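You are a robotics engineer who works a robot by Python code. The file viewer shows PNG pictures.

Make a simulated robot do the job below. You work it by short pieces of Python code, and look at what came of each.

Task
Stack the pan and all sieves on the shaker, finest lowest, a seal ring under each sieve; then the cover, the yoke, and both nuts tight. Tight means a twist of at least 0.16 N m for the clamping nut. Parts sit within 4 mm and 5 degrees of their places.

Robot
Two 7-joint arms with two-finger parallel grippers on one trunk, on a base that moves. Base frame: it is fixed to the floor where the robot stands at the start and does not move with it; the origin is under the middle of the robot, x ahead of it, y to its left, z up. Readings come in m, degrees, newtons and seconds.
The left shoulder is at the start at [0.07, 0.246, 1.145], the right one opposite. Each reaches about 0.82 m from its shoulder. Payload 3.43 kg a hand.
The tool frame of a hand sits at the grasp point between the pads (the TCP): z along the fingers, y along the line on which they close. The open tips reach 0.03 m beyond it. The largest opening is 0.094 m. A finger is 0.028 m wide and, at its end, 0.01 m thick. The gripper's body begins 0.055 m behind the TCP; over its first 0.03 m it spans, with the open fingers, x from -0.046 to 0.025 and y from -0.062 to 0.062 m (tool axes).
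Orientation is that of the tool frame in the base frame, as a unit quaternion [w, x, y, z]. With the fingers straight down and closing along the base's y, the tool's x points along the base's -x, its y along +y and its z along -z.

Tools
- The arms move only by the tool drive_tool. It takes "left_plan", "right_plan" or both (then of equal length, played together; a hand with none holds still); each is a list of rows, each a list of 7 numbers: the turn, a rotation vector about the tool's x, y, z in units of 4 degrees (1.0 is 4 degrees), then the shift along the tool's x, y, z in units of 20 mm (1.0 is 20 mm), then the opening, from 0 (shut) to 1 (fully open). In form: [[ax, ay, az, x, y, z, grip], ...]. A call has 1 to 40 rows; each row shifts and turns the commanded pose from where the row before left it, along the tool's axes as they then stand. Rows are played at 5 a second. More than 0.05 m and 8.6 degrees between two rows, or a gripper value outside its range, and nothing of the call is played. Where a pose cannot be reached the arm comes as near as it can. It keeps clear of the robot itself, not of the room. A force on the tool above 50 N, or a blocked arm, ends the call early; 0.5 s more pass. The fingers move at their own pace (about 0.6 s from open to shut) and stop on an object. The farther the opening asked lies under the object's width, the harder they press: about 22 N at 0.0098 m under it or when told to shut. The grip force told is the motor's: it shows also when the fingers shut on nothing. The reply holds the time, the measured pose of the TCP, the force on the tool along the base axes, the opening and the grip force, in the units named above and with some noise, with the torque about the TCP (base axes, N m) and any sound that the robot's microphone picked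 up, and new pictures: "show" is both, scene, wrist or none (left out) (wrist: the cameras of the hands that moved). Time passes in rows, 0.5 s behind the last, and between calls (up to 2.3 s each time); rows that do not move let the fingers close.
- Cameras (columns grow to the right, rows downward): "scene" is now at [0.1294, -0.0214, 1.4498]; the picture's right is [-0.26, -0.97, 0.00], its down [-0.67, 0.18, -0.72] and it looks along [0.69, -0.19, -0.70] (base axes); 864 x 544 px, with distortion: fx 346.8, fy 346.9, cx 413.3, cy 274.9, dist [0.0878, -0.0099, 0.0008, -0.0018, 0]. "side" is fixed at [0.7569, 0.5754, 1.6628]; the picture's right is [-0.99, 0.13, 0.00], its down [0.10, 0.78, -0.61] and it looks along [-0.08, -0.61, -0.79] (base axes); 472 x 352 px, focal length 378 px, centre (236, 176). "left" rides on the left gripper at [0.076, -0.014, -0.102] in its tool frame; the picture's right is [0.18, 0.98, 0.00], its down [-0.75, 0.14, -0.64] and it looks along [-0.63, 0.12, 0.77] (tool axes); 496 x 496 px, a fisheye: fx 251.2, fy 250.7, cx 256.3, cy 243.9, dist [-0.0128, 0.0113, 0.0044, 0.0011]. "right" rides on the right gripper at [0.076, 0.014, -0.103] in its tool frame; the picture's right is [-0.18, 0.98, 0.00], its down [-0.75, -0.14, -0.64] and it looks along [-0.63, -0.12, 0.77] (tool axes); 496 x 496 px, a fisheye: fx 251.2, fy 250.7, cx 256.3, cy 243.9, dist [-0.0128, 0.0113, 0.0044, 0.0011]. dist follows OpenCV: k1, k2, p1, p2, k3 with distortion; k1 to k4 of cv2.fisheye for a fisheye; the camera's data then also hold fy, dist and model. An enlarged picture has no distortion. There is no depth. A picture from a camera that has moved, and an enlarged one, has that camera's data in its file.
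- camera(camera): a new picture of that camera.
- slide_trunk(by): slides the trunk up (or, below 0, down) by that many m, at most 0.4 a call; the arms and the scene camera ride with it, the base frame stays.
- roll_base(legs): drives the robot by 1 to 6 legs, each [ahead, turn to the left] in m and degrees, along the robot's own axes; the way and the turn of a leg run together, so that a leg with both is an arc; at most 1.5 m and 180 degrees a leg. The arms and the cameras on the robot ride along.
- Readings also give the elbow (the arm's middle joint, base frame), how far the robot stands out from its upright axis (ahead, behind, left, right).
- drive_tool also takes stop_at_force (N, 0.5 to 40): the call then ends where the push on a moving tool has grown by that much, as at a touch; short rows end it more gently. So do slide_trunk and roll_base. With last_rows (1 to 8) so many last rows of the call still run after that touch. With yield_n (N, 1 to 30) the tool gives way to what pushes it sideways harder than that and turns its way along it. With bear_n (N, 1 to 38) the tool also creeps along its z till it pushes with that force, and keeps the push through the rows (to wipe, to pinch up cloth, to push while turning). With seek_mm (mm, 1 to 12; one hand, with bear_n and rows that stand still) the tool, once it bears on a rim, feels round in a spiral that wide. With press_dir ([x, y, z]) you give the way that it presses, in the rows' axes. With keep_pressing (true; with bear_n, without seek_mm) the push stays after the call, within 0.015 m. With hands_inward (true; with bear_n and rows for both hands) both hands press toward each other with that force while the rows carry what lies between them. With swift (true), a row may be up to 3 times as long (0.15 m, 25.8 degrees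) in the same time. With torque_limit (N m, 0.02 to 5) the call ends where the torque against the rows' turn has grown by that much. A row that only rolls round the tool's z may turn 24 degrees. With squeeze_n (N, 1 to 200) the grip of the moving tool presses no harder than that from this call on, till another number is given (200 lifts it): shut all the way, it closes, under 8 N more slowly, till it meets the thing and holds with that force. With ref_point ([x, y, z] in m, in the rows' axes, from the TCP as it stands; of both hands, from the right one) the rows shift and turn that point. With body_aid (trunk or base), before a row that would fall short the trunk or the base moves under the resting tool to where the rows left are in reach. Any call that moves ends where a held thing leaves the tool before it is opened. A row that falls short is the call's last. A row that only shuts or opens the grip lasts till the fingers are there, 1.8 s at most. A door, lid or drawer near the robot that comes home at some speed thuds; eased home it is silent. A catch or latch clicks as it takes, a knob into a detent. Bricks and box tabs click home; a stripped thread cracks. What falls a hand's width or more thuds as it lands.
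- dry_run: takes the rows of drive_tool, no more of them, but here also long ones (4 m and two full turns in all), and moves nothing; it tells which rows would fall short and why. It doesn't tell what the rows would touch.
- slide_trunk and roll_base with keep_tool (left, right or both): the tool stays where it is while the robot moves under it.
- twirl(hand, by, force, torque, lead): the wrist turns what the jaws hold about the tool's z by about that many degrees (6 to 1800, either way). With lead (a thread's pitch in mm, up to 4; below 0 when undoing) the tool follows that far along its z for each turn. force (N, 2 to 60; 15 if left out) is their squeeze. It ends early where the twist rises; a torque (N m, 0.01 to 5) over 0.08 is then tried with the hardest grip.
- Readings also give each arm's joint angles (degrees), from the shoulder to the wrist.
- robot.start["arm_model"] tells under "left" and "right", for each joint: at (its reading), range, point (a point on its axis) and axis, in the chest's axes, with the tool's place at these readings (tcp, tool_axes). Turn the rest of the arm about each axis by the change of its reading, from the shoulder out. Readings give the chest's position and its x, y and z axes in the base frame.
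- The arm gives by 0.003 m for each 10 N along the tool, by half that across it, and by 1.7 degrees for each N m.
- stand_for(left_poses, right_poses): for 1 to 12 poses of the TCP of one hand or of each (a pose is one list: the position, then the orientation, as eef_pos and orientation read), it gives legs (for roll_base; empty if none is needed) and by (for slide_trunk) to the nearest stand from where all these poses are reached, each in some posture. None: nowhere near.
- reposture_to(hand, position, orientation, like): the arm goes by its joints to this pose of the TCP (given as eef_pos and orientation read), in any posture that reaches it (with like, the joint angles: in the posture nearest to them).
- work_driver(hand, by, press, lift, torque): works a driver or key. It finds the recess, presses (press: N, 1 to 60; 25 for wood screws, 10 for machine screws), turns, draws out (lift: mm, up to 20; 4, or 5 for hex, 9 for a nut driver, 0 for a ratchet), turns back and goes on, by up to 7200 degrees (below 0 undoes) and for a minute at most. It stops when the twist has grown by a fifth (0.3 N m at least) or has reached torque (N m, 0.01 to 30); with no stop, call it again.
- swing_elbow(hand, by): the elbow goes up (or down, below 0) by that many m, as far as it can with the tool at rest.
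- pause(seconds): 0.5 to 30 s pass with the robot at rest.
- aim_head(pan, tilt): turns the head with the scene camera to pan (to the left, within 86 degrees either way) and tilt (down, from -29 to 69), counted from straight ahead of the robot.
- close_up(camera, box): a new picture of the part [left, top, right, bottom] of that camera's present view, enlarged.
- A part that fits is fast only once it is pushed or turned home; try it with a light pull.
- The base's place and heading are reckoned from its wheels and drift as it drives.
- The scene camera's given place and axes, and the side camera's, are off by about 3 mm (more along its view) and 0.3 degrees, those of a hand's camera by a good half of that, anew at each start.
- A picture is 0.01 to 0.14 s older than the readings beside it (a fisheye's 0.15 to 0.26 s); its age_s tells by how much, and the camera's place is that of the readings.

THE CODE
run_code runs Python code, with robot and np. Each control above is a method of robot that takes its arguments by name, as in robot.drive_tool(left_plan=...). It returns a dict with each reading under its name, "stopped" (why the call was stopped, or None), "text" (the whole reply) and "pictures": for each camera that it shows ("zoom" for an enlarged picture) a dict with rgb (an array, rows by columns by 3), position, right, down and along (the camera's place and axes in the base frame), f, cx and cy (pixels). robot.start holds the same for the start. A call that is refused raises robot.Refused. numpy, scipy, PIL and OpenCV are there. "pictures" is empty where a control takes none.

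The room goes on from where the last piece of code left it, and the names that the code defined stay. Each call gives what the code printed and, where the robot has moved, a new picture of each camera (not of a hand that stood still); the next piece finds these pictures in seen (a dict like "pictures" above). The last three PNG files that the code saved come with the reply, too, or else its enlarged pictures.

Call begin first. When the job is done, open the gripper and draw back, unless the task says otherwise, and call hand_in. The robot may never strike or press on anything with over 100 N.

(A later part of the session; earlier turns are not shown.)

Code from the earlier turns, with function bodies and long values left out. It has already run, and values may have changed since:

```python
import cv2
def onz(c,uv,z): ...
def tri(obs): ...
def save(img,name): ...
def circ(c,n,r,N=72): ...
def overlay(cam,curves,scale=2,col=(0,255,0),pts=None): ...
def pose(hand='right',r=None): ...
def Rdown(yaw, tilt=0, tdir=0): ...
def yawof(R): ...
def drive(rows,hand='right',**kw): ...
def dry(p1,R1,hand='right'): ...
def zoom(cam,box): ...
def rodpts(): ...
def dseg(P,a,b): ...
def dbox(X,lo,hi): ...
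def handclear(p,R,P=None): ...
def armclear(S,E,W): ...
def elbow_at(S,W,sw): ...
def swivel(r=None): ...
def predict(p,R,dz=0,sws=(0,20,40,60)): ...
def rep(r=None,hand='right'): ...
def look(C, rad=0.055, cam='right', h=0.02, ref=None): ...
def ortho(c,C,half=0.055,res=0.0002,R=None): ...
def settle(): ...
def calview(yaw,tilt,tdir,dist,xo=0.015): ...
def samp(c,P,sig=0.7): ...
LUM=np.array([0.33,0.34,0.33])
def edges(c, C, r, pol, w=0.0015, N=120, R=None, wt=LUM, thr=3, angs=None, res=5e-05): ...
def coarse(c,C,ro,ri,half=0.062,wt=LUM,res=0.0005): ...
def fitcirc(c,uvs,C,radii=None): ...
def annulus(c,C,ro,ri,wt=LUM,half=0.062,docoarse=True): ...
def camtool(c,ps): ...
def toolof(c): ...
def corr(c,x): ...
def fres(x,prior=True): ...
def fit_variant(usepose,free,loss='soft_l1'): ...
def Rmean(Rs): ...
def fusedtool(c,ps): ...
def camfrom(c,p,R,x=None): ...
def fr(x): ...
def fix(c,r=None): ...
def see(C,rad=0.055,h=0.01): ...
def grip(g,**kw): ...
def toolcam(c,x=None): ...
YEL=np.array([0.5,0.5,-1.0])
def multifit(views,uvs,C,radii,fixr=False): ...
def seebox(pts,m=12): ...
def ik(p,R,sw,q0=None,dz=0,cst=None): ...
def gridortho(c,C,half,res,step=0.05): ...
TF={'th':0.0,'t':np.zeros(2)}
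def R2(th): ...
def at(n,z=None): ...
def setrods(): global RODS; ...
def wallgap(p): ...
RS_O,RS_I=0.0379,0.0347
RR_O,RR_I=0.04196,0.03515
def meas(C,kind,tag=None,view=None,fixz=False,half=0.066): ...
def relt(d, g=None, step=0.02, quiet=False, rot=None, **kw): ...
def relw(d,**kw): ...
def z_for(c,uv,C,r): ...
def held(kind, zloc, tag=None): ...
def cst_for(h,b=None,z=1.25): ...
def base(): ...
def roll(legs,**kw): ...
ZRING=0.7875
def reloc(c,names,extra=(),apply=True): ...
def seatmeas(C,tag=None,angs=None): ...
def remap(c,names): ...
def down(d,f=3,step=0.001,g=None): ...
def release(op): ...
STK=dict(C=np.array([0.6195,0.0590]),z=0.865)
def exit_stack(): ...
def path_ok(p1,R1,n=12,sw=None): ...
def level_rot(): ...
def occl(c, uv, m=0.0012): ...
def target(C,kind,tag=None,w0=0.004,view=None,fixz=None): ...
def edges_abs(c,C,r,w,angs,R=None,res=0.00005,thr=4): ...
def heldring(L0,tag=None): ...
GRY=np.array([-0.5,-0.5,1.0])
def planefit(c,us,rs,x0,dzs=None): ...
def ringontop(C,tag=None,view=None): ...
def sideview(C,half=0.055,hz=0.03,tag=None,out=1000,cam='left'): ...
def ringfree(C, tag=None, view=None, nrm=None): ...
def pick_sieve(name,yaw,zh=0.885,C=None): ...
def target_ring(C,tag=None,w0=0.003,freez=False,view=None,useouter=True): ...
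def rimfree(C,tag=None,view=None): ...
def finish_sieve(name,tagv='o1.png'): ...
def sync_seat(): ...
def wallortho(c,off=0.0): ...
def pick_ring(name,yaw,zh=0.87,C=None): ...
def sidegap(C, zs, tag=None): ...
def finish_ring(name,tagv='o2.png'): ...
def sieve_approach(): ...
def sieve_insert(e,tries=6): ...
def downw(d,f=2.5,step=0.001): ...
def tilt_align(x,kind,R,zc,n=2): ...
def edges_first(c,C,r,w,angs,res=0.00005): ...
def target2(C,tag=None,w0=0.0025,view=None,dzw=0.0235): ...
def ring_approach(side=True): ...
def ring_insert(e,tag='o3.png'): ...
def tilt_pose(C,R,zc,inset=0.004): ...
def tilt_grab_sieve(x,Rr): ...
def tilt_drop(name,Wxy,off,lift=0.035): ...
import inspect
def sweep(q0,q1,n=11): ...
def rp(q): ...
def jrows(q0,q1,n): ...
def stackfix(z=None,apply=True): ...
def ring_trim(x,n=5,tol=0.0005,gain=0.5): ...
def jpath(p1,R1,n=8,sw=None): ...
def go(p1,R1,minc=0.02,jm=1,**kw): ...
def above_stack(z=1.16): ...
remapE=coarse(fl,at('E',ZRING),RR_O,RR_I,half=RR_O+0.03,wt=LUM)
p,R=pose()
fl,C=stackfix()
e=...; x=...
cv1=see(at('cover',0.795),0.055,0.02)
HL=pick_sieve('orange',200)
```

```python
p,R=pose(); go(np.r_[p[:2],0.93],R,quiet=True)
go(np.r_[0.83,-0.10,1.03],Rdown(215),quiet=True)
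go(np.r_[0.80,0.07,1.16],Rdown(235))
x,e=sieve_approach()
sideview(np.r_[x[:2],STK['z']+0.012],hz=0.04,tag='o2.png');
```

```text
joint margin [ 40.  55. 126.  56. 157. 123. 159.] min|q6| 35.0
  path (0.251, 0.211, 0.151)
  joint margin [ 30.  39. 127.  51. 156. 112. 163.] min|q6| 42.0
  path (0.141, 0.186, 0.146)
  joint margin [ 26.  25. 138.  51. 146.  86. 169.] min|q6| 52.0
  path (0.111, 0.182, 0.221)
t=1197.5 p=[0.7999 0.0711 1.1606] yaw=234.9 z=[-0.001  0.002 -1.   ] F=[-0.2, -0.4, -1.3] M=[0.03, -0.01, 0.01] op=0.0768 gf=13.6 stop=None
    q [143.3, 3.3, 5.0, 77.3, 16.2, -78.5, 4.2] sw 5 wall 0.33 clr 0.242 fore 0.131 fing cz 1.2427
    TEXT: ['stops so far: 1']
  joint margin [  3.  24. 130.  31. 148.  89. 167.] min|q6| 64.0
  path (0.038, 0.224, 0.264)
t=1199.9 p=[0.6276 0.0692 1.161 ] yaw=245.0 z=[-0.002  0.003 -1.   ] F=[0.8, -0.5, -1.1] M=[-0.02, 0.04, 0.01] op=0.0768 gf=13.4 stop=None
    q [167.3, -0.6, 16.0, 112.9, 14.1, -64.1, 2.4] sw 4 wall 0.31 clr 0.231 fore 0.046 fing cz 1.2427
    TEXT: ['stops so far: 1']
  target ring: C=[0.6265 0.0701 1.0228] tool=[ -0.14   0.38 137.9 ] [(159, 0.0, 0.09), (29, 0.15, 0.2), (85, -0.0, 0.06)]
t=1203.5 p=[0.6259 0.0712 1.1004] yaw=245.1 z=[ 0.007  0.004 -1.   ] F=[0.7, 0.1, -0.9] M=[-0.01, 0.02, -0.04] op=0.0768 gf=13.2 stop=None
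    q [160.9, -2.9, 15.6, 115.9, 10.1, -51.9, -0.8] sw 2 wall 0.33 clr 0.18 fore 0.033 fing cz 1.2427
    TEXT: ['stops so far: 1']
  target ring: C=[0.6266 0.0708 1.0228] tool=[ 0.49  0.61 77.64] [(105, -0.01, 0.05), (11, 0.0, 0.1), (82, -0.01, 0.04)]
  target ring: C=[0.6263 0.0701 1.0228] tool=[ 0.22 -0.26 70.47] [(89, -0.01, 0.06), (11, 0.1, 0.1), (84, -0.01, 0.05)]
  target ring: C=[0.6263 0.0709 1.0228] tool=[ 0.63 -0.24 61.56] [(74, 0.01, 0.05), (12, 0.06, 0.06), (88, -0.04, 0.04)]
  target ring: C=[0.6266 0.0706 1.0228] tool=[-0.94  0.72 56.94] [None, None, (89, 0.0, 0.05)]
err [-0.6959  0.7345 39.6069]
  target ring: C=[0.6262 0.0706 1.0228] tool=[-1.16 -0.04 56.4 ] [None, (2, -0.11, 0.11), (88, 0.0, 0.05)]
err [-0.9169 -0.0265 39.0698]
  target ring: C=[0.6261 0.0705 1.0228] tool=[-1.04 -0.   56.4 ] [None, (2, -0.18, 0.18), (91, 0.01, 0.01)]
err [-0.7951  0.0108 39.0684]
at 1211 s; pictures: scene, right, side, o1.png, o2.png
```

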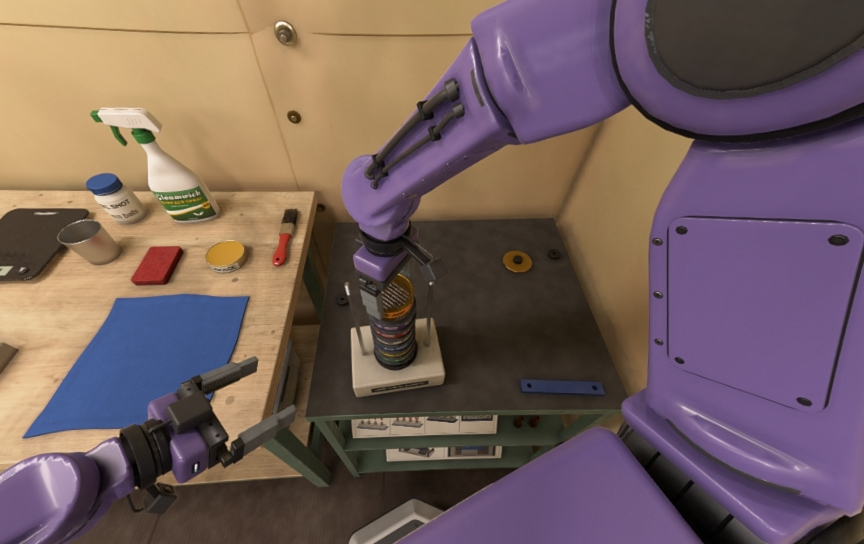

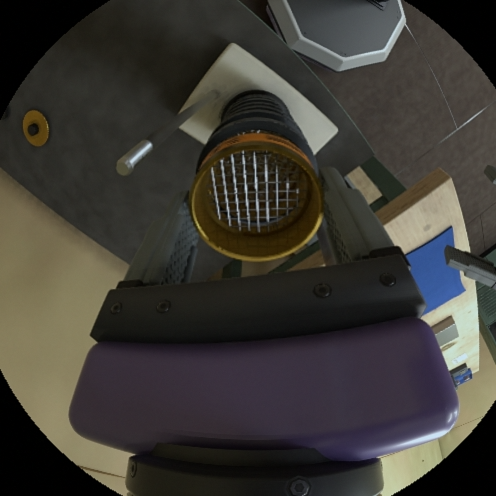

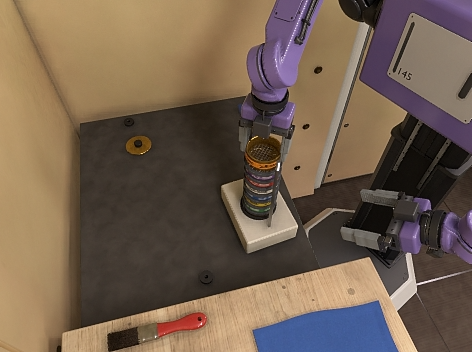

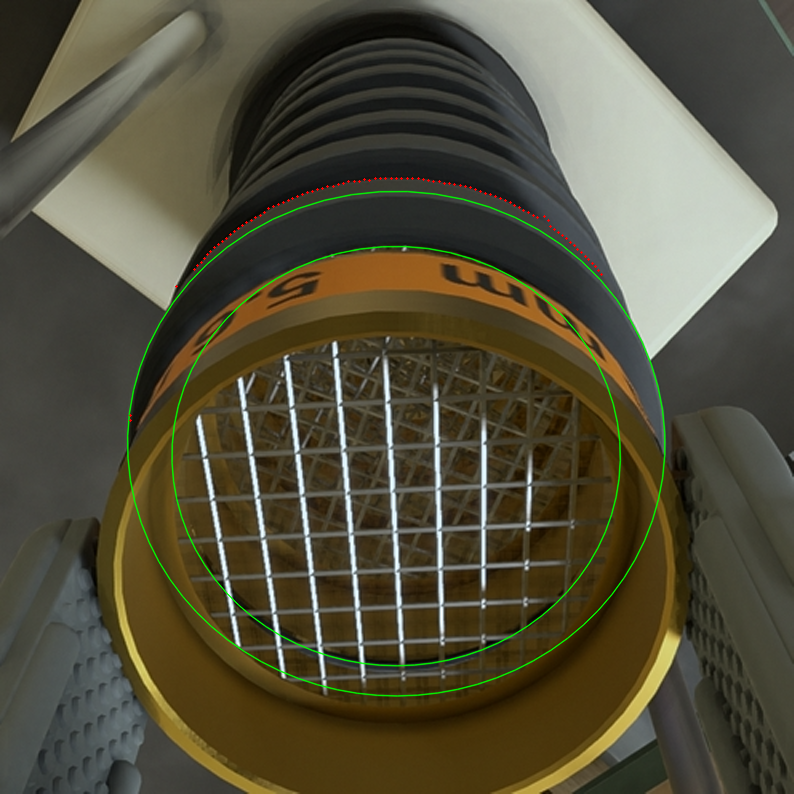

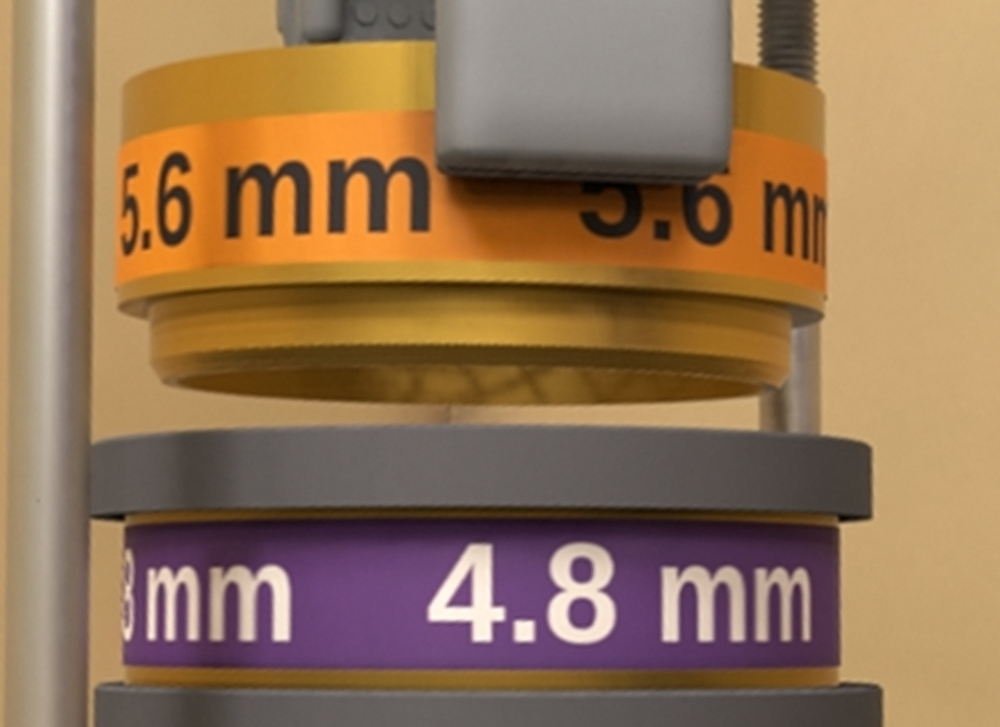

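```python
for k in range(5):
    x,loc,c=target_ring(x,'o1.png',w0=0.0015); e=loc-HL; print('err',e*1000); assert np.hypot(*e[:2])<0.003
    if np.hypot(*e[:2])<0.0005 or k==4: break
    relt([e[0]*0.5,e[1]*0.5,0.0],quiet=True); settle()
sideview(np.r_[x[:2],STK['z']+0.012],hz=0.04,tag='o2.png');
if np.hypot(*e[:2])<0.0007:
    ok=sieve_insert(e); print(ok)
    if ok:
        finish_sieve('orange','o3.png'); sync_seat(); STK['z']=1.047; exit_stack()
    else: sideview(np.r_[x[:2],STK['z']+0.012],hz=0.04,tag='o3.png')
```

```text
target ring: C=[0.6273 0.0698 1.0228] tool=[ 0.6   0.35 56.03] [(53, 0.04, 0.06), (5, -0.1, 0.1), (91, -0.01, 0.06)]
err [ 0.8474  0.3632 38.7053]
  target ring: C=[0.6267 0.0705 1.0228] tool=[ 0.16 -0.92 55.85] [(21, 0.13, 0.13), (8, -0.15, 0.15), (90, -0.02, 0.04)]
err [ 0.4035 -0.909  38.5229]
  target ring: C=[0.6267 0.0706 1.0228] tool=[-0.57 -0.3  55.84] [None, (6, -0.08, 0.08), (90, 0.0, 0.04)]
err [-0.3194 -0.2902 38.5128]
t=1219.0 p=[0.6249 0.0699 1.0634] yaw=245.1 z=[ 0.005  0.003 -1.   ] F=[0.7, -0.8, 1.2] M=[0.0, 0.07, 0.0] op=0.0768 gf=13.2 stop=stopped in row 25 (right hand): the force on the tool changed by as much as was asked; the commanded pose now lies on the row's line, as far along as the tool got
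    q [156.1, -4.2, 15.0, 117.0, 8.0, -45.0, -2.6] sw 2 wall 0.34 clr 0.147 fore 0.029 body cz 1.2426
    TEXT: ['stops so far: 1', "stopped in row 25 (right hand): the force on the tool changed by as much as was asked; the commanded pose now lies on the row's line, as far along as the tool got"]
  over mm -0.5 F tool [-0.8  0.2  0.3] M tool [-0.02  0.02  0.02]
True
t=1221.8 p=[0.6252 0.0685 1.0638] yaw=245.3 z=[ 0.001 -0.002 -1.   ] F=[-0.8, 0.2, 0.3] M=[-0.03, 0.01, -0.01] op=0.09 gf=0.2 stop=None
    q [155.9, -4.2, 15.0, 116.7, 7.9, -45.3, -2.7] sw 2 wall 0.35 clr 0.147 fore 0.029 body cz 1.2427
    TEXT: ['stops so far: 1']
  rim: [0.6257 0.0688 1.0467] lean [0.11 0.2 ] e=0.047 n=221 tool=[-0.31 -0.26 17.07]
  rim: [0.6262 0.0695 1.0473] lean [0.15 0.07] e=0.041 n=240 tool=[ 0.31 -0.39 50.35]
  rise over ring mm 24.510829411826805
t=1226.9 p=[0.6258 0.0693 1.1552] yaw=245.3 z=[ 0.001 -0.002 -1.   ] F=[0.2, 0.2, 0.7] M=[0.02, 0.01, 0.0] op=0.09 gf=0.2 stop=None
    q [166.8, -0.7, 16.3, 113.6, 13.1, -62.7, 2.4] sw 2 wall 0.31 clr 0.225 fore 0.043 fing cz 1.2427
    TEXT: ['stops so far: 1']
at 1227 s; pictures: scene, right, side, o1.png, o2.png, o3.png
```

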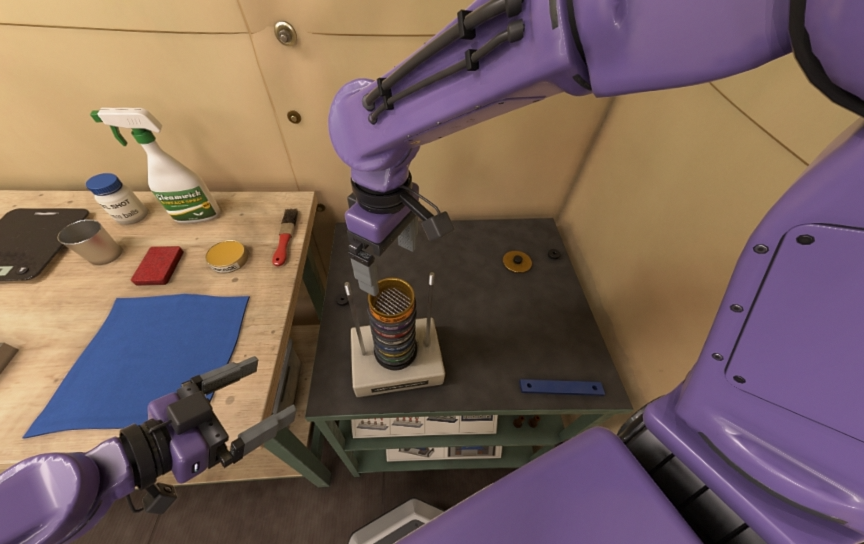

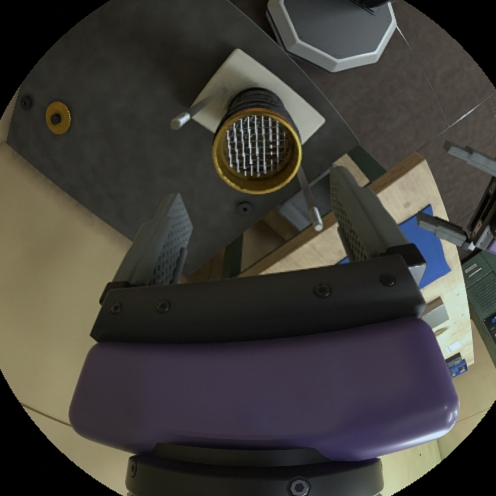

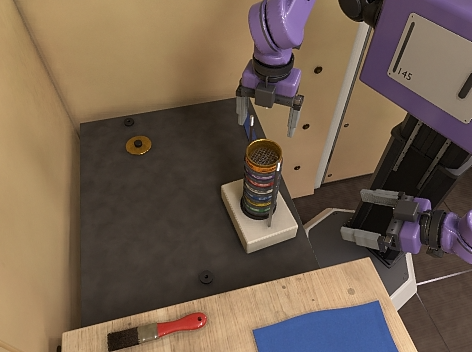

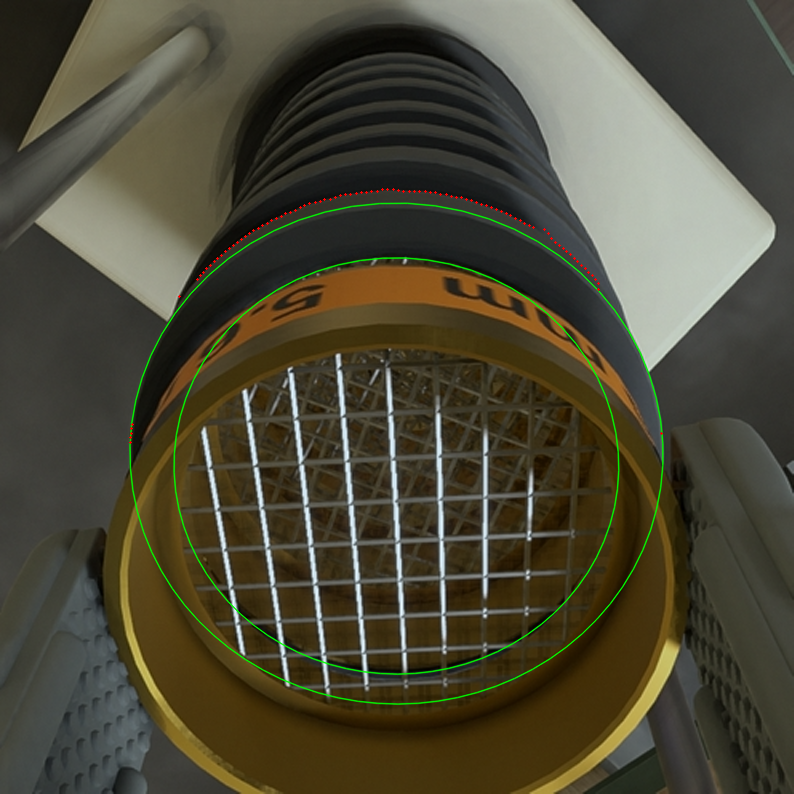

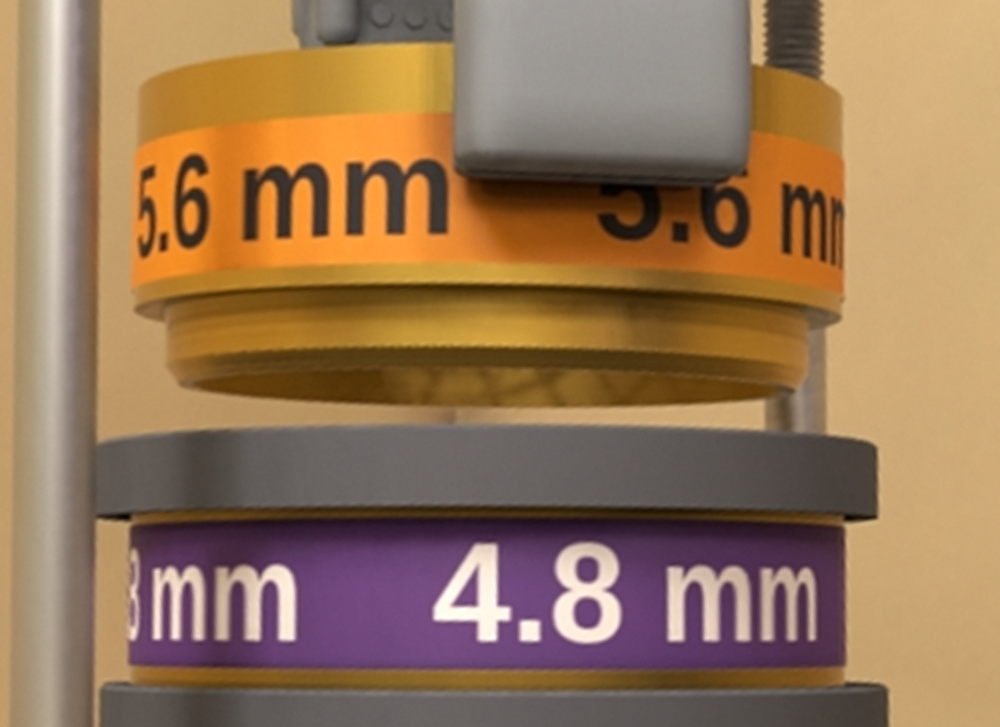

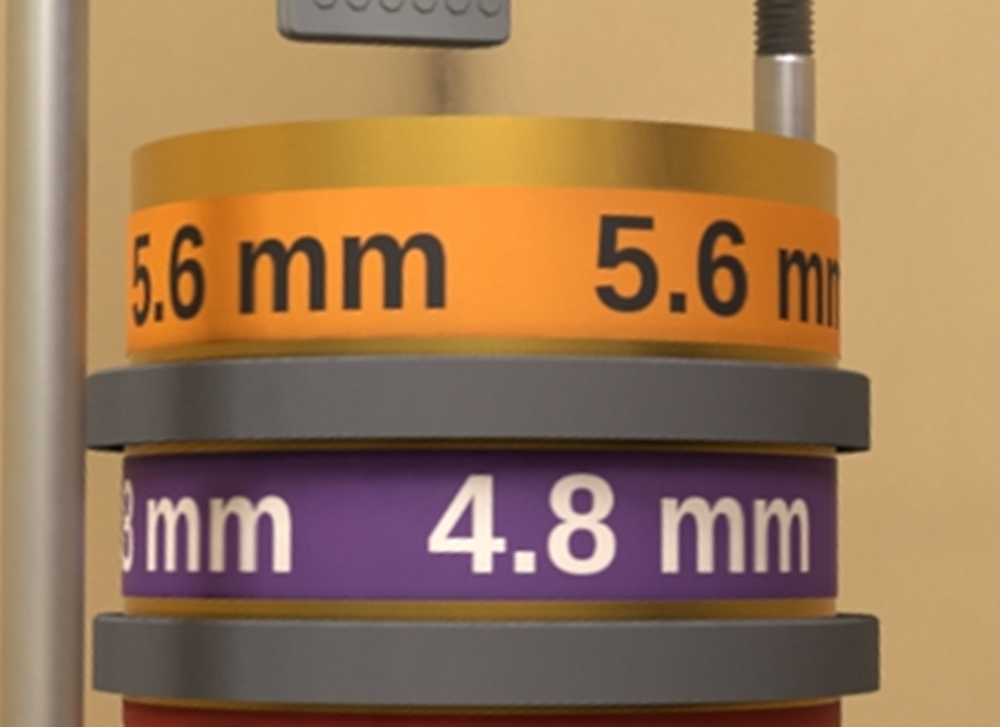

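```python
v=sideview(np.r_[STK['C'],0.965],half=0.09,hz=0.14,tag='o1.png',out=640)
a=sideview(np.r_[at('rodL'),1.075],half=0.025,hz=0.028,out=500); b=sideview(np.r_[at('rodR'),1.075],half=0.025,hz=0.028,out=500)
save(np.hstack([a['rgb'],b['rgb']]),'o2.png')
cL=see(np.r_[at('rodL'),1.088],0.018,0.0); cR=see(np.r_[at('rodR'),1.088],0.018,0.0)
save(np.hstack([cL['rgb'],cR['rgb']]),'o3.png')
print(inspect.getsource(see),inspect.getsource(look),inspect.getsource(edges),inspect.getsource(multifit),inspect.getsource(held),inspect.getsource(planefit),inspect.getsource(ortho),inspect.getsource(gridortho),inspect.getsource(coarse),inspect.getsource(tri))
print(RS_O,RS_I,YEL,LUM,GRY)
```

```text
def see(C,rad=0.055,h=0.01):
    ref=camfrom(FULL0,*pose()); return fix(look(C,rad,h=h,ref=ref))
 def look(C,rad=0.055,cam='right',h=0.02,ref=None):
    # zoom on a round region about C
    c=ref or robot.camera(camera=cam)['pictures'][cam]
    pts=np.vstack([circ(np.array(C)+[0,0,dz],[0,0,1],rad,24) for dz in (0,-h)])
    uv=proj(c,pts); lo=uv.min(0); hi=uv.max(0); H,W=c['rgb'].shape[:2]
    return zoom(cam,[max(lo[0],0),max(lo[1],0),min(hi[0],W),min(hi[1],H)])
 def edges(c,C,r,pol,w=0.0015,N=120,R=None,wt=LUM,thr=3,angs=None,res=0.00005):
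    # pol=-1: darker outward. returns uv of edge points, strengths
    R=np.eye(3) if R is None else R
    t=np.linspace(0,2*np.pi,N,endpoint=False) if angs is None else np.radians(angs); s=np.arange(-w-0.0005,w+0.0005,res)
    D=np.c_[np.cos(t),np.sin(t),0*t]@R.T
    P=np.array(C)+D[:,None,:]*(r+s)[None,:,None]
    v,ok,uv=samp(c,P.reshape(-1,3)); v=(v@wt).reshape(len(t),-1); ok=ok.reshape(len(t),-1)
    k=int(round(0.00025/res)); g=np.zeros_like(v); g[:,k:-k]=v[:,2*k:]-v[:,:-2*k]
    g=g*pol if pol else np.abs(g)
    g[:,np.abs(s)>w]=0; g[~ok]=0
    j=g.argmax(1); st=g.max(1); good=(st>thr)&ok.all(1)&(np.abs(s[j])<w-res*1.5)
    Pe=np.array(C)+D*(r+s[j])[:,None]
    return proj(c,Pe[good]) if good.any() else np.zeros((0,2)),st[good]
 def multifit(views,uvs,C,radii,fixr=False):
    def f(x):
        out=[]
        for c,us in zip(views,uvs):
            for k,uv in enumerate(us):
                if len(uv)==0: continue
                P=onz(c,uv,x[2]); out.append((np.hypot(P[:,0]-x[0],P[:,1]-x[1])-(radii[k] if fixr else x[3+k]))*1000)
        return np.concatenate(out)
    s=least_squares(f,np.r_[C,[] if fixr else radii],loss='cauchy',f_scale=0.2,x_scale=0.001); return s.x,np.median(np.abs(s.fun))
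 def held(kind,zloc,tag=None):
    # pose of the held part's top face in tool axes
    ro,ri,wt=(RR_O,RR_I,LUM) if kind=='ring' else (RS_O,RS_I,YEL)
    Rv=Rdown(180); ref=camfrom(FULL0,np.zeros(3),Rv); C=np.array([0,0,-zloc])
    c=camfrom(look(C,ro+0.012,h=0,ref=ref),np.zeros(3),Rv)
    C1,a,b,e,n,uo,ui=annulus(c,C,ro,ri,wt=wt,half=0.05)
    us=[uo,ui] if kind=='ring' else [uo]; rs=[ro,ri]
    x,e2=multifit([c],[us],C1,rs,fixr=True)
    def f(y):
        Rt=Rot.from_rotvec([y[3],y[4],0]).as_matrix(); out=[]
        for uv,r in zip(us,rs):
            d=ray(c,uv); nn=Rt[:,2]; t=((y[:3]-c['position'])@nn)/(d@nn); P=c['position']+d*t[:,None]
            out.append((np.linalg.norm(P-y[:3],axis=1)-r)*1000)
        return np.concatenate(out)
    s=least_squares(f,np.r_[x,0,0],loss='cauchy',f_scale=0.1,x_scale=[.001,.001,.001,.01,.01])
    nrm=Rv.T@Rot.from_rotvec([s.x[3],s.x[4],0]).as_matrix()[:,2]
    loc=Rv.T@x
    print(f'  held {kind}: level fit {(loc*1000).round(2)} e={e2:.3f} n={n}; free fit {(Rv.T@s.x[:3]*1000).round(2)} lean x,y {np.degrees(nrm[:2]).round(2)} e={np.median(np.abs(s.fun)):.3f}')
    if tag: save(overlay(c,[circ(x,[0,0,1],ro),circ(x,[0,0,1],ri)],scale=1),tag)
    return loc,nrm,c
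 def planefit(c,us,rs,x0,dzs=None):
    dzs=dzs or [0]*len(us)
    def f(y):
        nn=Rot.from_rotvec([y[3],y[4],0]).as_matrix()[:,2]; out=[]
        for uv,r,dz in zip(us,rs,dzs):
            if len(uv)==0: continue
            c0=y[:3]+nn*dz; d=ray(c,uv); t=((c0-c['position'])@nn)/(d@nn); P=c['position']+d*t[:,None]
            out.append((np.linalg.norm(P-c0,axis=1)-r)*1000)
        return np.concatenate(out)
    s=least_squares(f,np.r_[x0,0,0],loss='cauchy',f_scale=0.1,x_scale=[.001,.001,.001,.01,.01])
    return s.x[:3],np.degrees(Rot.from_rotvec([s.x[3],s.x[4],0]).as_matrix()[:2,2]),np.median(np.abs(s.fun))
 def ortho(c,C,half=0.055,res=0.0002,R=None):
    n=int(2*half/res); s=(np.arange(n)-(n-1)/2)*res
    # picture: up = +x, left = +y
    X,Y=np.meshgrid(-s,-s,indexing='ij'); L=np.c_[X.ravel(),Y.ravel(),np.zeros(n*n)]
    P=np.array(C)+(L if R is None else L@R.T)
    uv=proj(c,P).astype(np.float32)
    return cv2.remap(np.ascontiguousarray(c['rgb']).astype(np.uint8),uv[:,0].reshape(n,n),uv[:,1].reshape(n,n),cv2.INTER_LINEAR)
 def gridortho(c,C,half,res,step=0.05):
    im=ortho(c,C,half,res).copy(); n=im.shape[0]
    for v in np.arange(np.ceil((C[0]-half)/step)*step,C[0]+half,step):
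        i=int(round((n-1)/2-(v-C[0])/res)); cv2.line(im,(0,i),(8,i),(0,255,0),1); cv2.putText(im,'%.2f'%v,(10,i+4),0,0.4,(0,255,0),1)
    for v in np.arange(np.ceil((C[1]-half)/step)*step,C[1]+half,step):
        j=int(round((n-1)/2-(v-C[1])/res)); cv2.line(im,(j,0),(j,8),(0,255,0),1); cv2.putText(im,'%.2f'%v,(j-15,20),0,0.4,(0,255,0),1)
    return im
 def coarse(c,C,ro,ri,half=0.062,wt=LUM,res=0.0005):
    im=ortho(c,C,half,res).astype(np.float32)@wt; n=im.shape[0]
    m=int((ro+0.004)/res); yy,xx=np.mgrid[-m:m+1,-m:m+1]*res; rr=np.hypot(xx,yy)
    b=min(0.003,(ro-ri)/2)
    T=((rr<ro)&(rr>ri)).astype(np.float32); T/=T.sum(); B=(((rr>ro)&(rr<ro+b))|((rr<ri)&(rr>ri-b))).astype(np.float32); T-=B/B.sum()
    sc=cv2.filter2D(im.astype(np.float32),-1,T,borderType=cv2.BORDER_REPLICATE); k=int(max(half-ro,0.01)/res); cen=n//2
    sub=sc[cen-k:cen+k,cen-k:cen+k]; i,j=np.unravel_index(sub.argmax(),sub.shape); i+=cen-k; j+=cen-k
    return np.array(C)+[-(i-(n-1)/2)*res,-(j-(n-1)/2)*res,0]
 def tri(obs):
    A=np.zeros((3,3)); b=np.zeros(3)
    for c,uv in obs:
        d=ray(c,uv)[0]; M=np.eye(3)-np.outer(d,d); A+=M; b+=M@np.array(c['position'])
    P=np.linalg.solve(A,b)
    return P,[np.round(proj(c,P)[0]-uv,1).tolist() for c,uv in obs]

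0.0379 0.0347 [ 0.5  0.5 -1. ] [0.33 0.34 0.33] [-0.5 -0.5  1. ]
at 1227 s; pictures: o1.png, o2.png, o3.png
```

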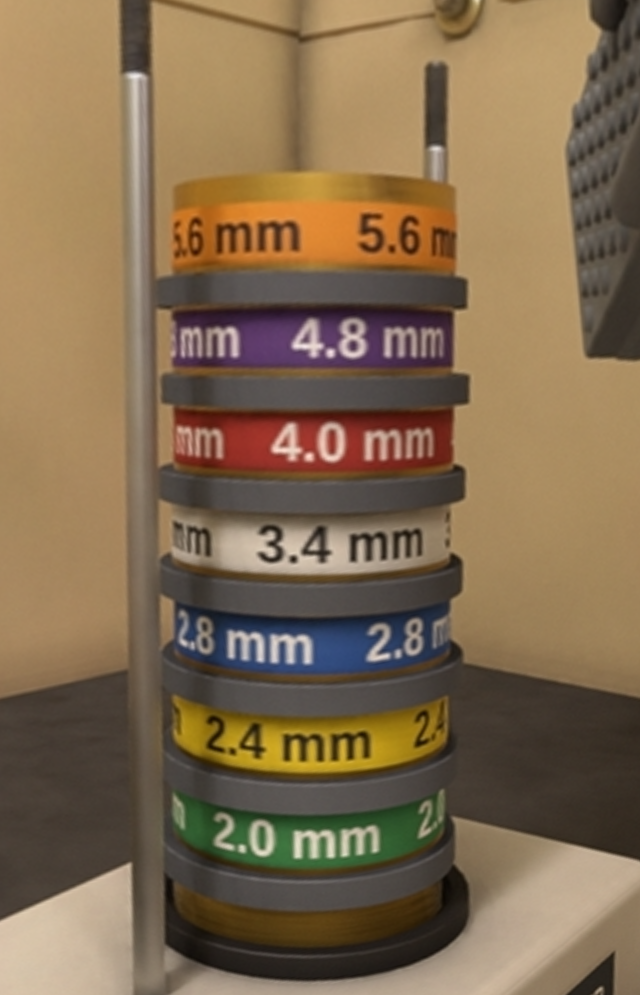

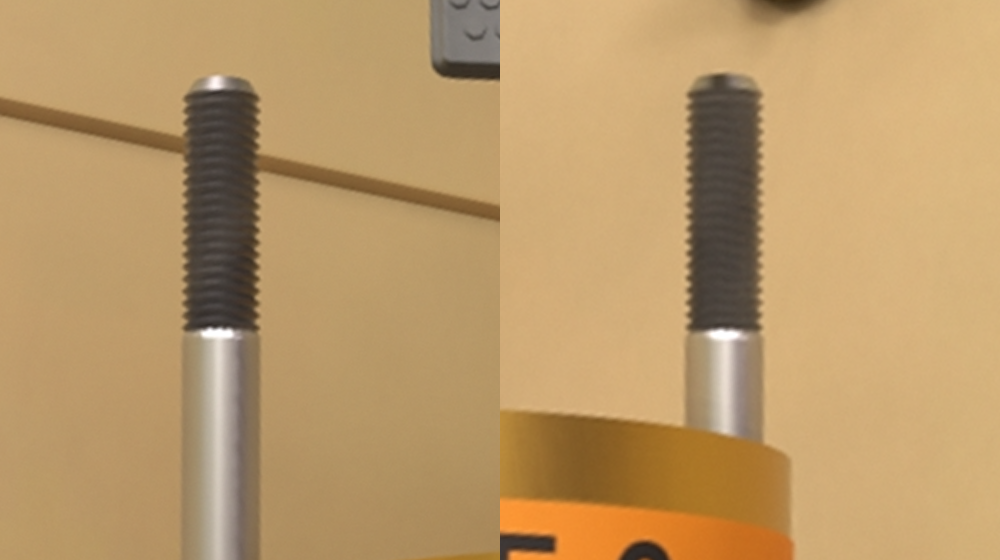

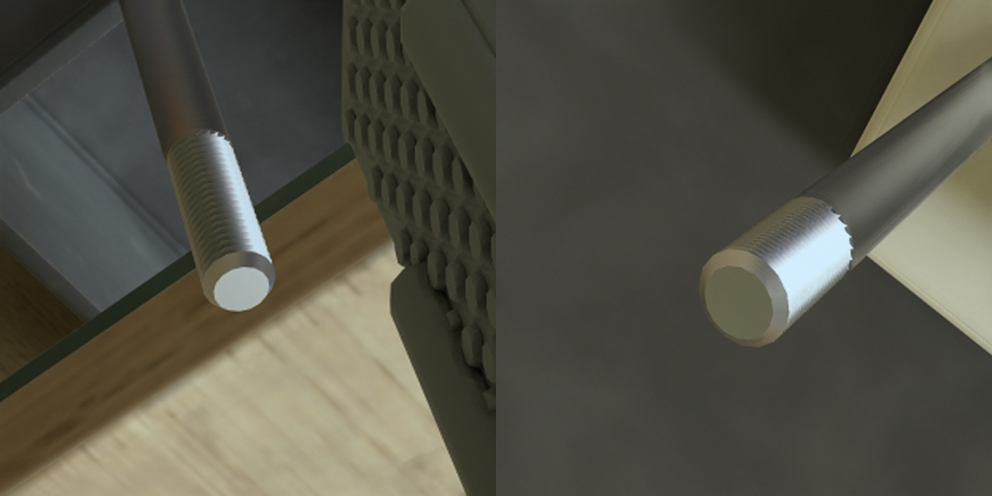

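```python
RODV=[(cL,(239,288),cR,(244,298))]
print(onz(cL,np.array([[239,288.]]),1.096),onz(cR,np.array([[244,298.]]),1.096))
go(np.r_[0.80,0.05,1.155],Rdown(230),g=1.0,quiet=True)
go(np.r_[0.88,-0.12,1.0],Rdown(195))
roll([[0,25]],keep_tool='right')
TF['t']=TF['t']+[0,0.010]; setrods()
go(np.r_[0.95,-0.21,0.92],Rdown(180)); settle()
c1=see(at('cover',0.795),0.055,0.02); n1=see(at('nut2',0.79),0.035,0.01)
save(np.hstack([gridortho(c1,at('cover',0.790),0.06,0.00024,0.02),gridortho(n1,at('nut2',0.792),0.06,0.00024,0.02)]),'o1.png')
```

```text
[[0.6095 0.1313 1.096 ]] [[0.6448 0.0053 1.096 ]]
  joint margin [  5.  22. 134.  34. 145.  88. 168.] min|q6| 63.0
  path (0.036, 0.219, 0.273)
  joint margin [ 26.  29. 137.  60. 150.  92. 158.] min|q6| 56.0
  path (0.121, 0.198, 0.213)
t=1232.3 p=[ 0.8788 -0.1183  1.0001] yaw=195.1 z=[ 0.007 -0.005 -1.   ] F=[-1.3, -0.4, -0.5] M=[0.01, 0.03, 0.03] op=0.0938 gf=0.0 stop=None
    q [128.9, 17.6, -13.4, 79.0, 14.1, -55.4, 10.6] sw 1 wall 0.26 clr 0.203 fore 0.164 cam cz 1.2427
    TEXT: ['stops so far: 1']
t=1237.0 p=[ 0.8812 -0.1051  0.9982] yaw=196.2 z=[ 0.005  0.005 -1.   ] F=[-0.3, 0.6, 0.2] M=[0.02, 0.02, 0.0] op=0.0938 gf=0.0 stop=None
    q [153.9, 36.7, -48.9, 97.2, 10.3, -44.9, -3.0] sw 1 wall 0.32 clr 0.205 fore 0.159 cam cz 1.2427
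    TEXT: ['stops so far: 1']
    base [0.1751, -0.0444, 58.6] [0.438, 0.272, 0.59, 0.693]
  joint margin [ 18.  63.  97.  50. 151. 112. 169.] min|q6| 45.0
  path (0.166, 0.181, 0.215)
t=1239.2 p=[ 0.948  -0.2114  0.9221] yaw=179.9 z=[-0.004  0.    -1.   ] F=[0.6, 0.0, -0.9] M=[-0.01, -0.01, -0.01] op=0.0938 gf=0.0 stop=None
    q [140.4, 59.4, -46.4, 68.6, 14.1, -52.2, 2.8] sw -1 wall 0.25 clr 0.191 upper 0.27 cam cz 1.2427
    TEXT: ['stops so far: 1']
at 1240 s; pictures: scene, right, left, side, o1.png
```

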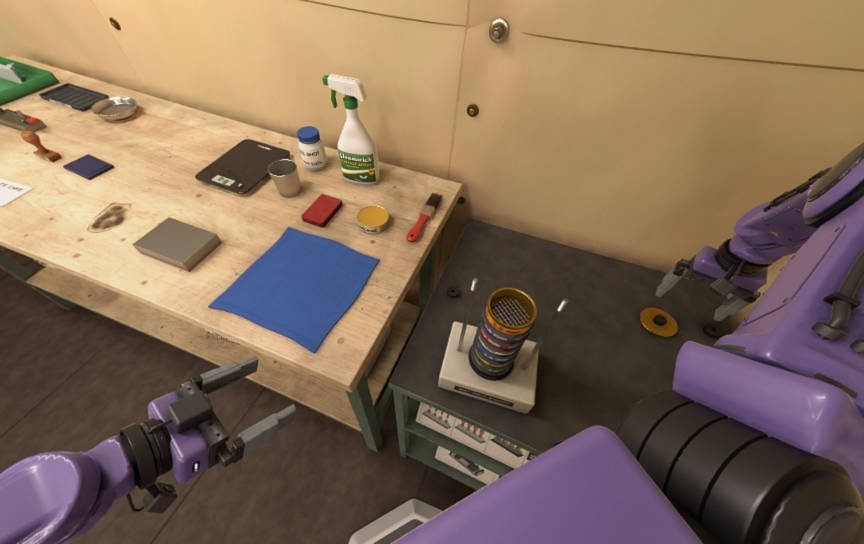

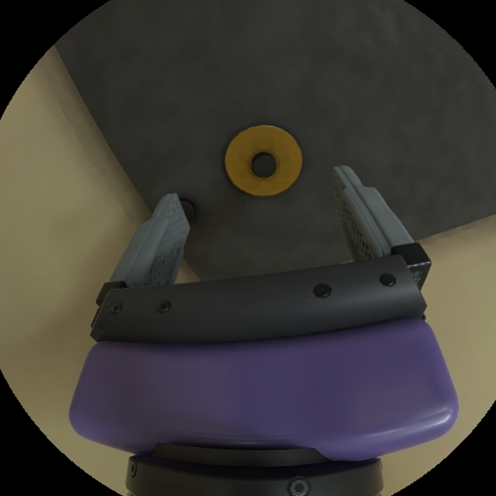

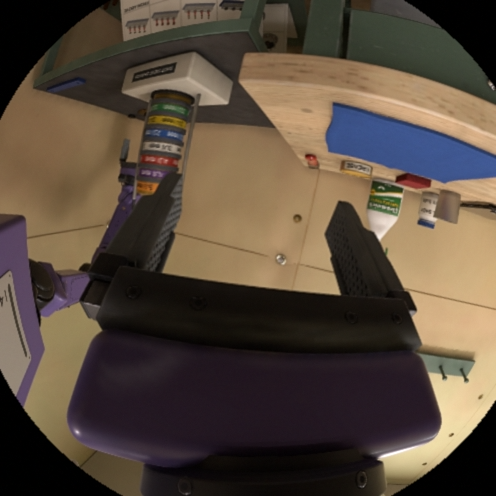

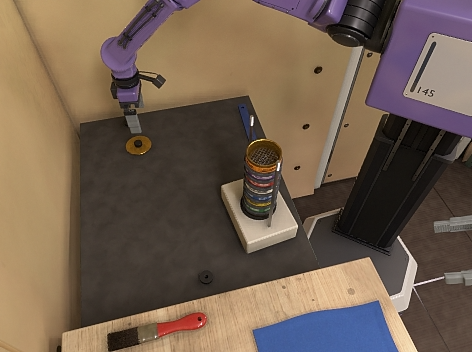

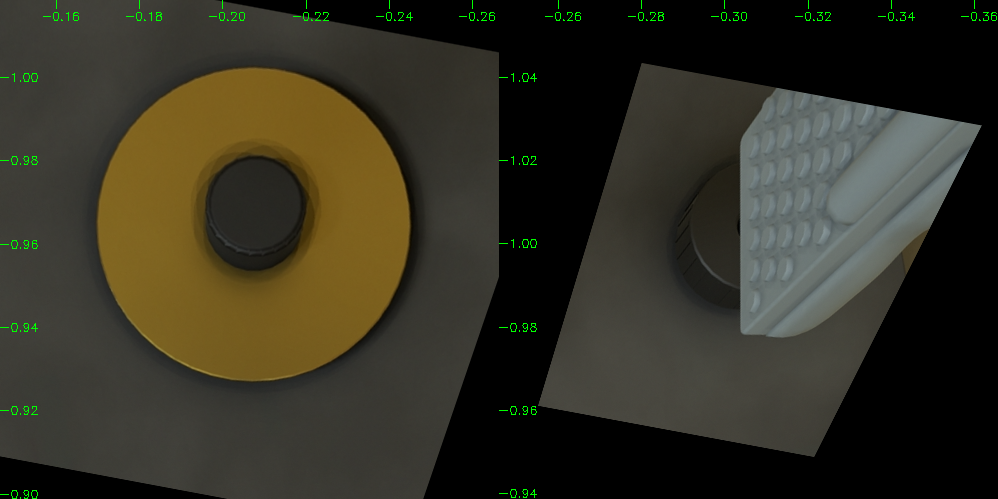

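```python
fl=fix(robot.camera(camera='right')['pictures']['right'])
save(gridortho(fl,np.r_[0.95,-0.27,0.7803],0.18,0.0005,0.05),'o2.png')
Rn=Rdown(140,20,-40); N2=np.array([1.004,-0.309,0.792])
Pg=tilt_pose(N2,Rn,0.7825,0.006); print(Pg,jpath(Pg,Rn),dry(Pg,Rn))
go(Pg-Rn[:,2]*0.075,Rn,g=0.62); settle()
n2=see(N2,0.028,0.012); save(n2,'o1.png')
save(gridortho(n2,N2,0.03,0.0001,0.01),'o3.png')
```

```text
[ 1.0016 -0.307   0.8155] [[140.  59. -47.  69.  15. -52.   2.]
 [138.  61. -45.  67.  14. -48.   6.]
 [135.  64. -43.  65.  11. -44.  10.]
 [131.  66. -40.  62.   9. -40.  15.]
 [125.  69. -34.  59.   5. -37.  21.]
 [116.  72. -26.  55.   2. -35.  28.]
 [103.  74. -14.  50.  -2. -33.  36.]
 [ 85.  74.   4.  43.  -6. -33.  44.]] every row is in reach
  joint margin [ 29.  81.  98.  64. 151. 116. 124.] min|q6| 27.0
  path (0.27, 0.174, 0.198)
t=1242.4 p=[ 0.9836 -0.289   0.8855] yaw=139.9 z=[ 0.261 -0.221 -0.94 ] F=[0.8, -0.3, 0.9] M=[-0.01, 0.04, 0.06] op=0.0588 gf=0.1 stop=None
    q [121.4, 59.8, -44.6, 65.8, 20.6, -27.2, 28.3] sw -17 wall 0.26 clr 0.17 upper 0.304 cam cz 1.2427
    TEXT: ['stops so far: 1']
at 1243 s; pictures: scene, right, side, o2.png, o1.png, o3.png
```

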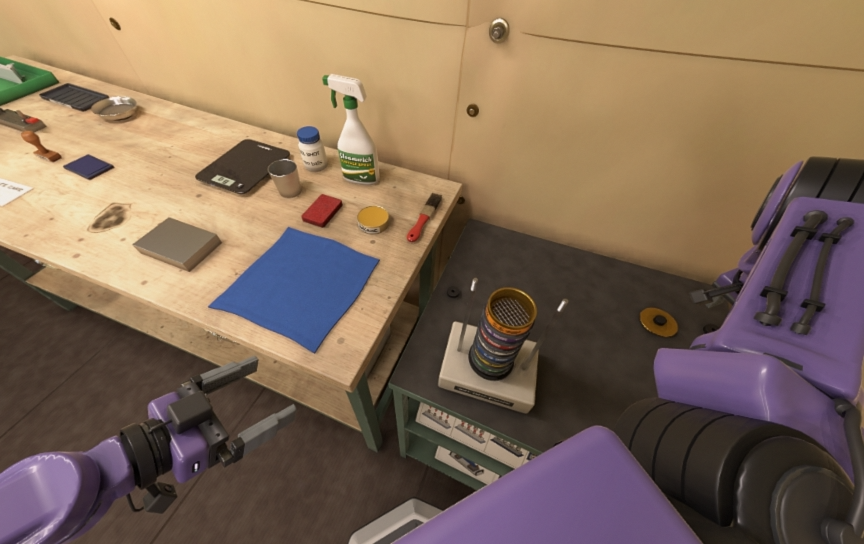

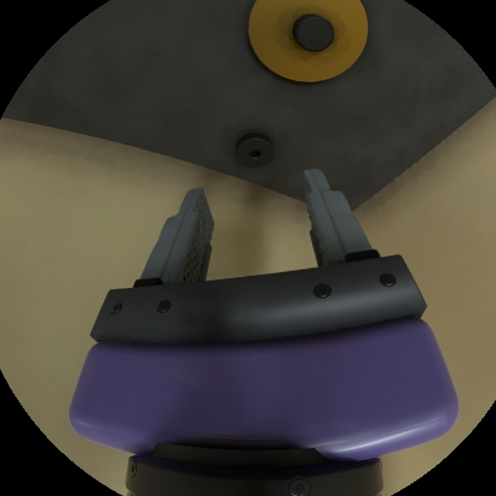

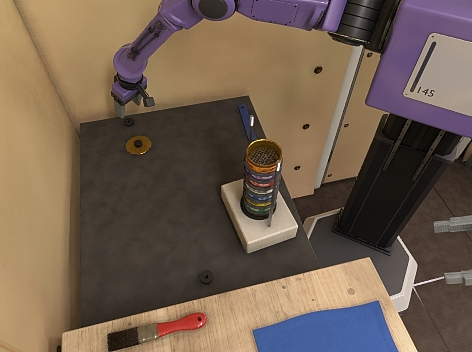

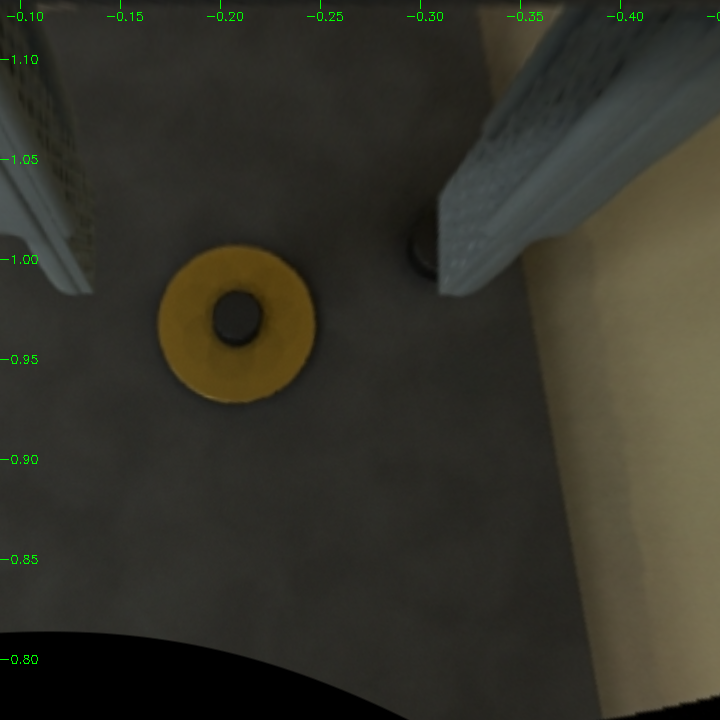

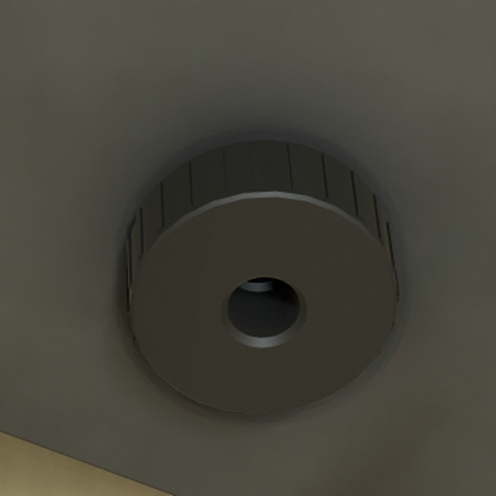

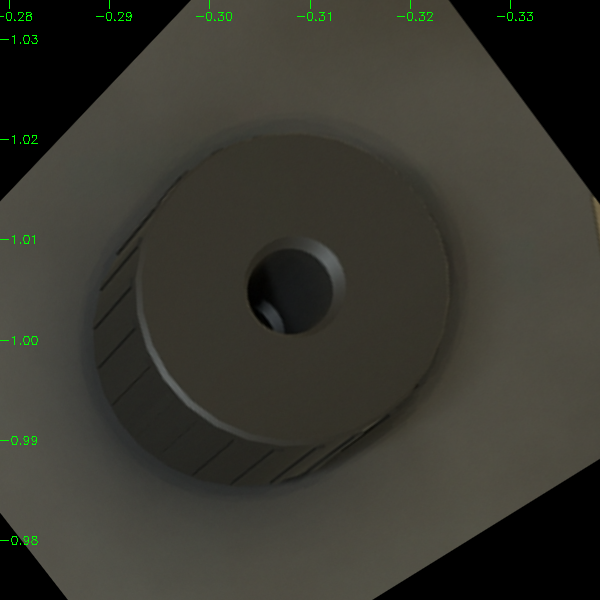

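```python
ZNUT=0.7885
def nutfit(c,C,tag=None,fixz=True,w=0.003):
    # template match: dark hole + rim, in a top view at height C[2]
    x=np.array(C,float); a0=np.degrees(np.arctan2(*(c['position']-x)[[1,0]]))
    res=0.0001; im=ortho(c,x,0.012,res).astype(np.float32)@LUM; n=im.shape[0]
    m=60; yy,xx=np.mgrid[-m:m+1,-m:m+1]*res; rr=np.hypot(xx,yy)
    T=-(rr<0.0041).astype(np.float32); T/=-T.sum(); B=((rr>0.0043)&(rr<0.0058)).astype(np.float32); T+=B/B.sum()
    sc=cv2.filter2D(im.astype(np.float32),-1,T,borderType=cv2.BORDER_REPLICATE); k=int(0.006/res); cen=n//2
    sub=sc[cen-k:cen+k,cen-k:cen+k]; i,j=np.unravel_index(sub.argmax(),sub.shape); i+=cen-k; j+=cen-k
    x=x+[-(i-(n-1)/2)*res,-(j-(n-1)/2)*res,0]
    if tag: save(overlay(c,[circ(x,[0,0,1],0.0043),circ(x,[0,0,1],0.016),circ(x-[0,0,0.008],[0,0,1],0.016)],scale=1.5),tag)
    return x
N2=nutfit(n2,np.r_[1.007,-0.310,ZNUT],'o2.png'); print(N2)
p,Rc=pose(); r=relw(tilt_pose(N2,Rc,0.7825,0.005)-Rc[:,2]*0.022-p,g=0.47,stop_at_force=3); assert not r['stopped']; settle()
n3=see(N2,0.028,0.012); N2=nutfit(n3,N2,'o1.png'); p,Rc=n3['tool']; print(N2,(tilt_pose(N2,Rc,0.7825,0.005)-p)@Rc*1000)
```

```text
[ 1.0068 -0.31    0.7885]
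t=1245.7 p=[ 1.0014 -0.3045  0.8359] yaw=139.7 z=[ 0.261 -0.22  -0.94 ] F=[-0.1, -0.4, -0.7] M=[-0.03, 0.0, 0.01] op=0.0451 gf=0.0 stop=None
    q [96.0, 67.1, -21.4, 48.6, 19.1, -31.5, 32.2] sw -16 wall 0.24 clr 0.147 elbow 0.327 cam cz 1.2427
    TEXT: ['stops so far: 1']
[ 1.0083 -0.311   0.7885] [-0.3707 -0.6178 22.0994]
at 1246 s; pictures: scene, right, side, o2.png, o1.png
```

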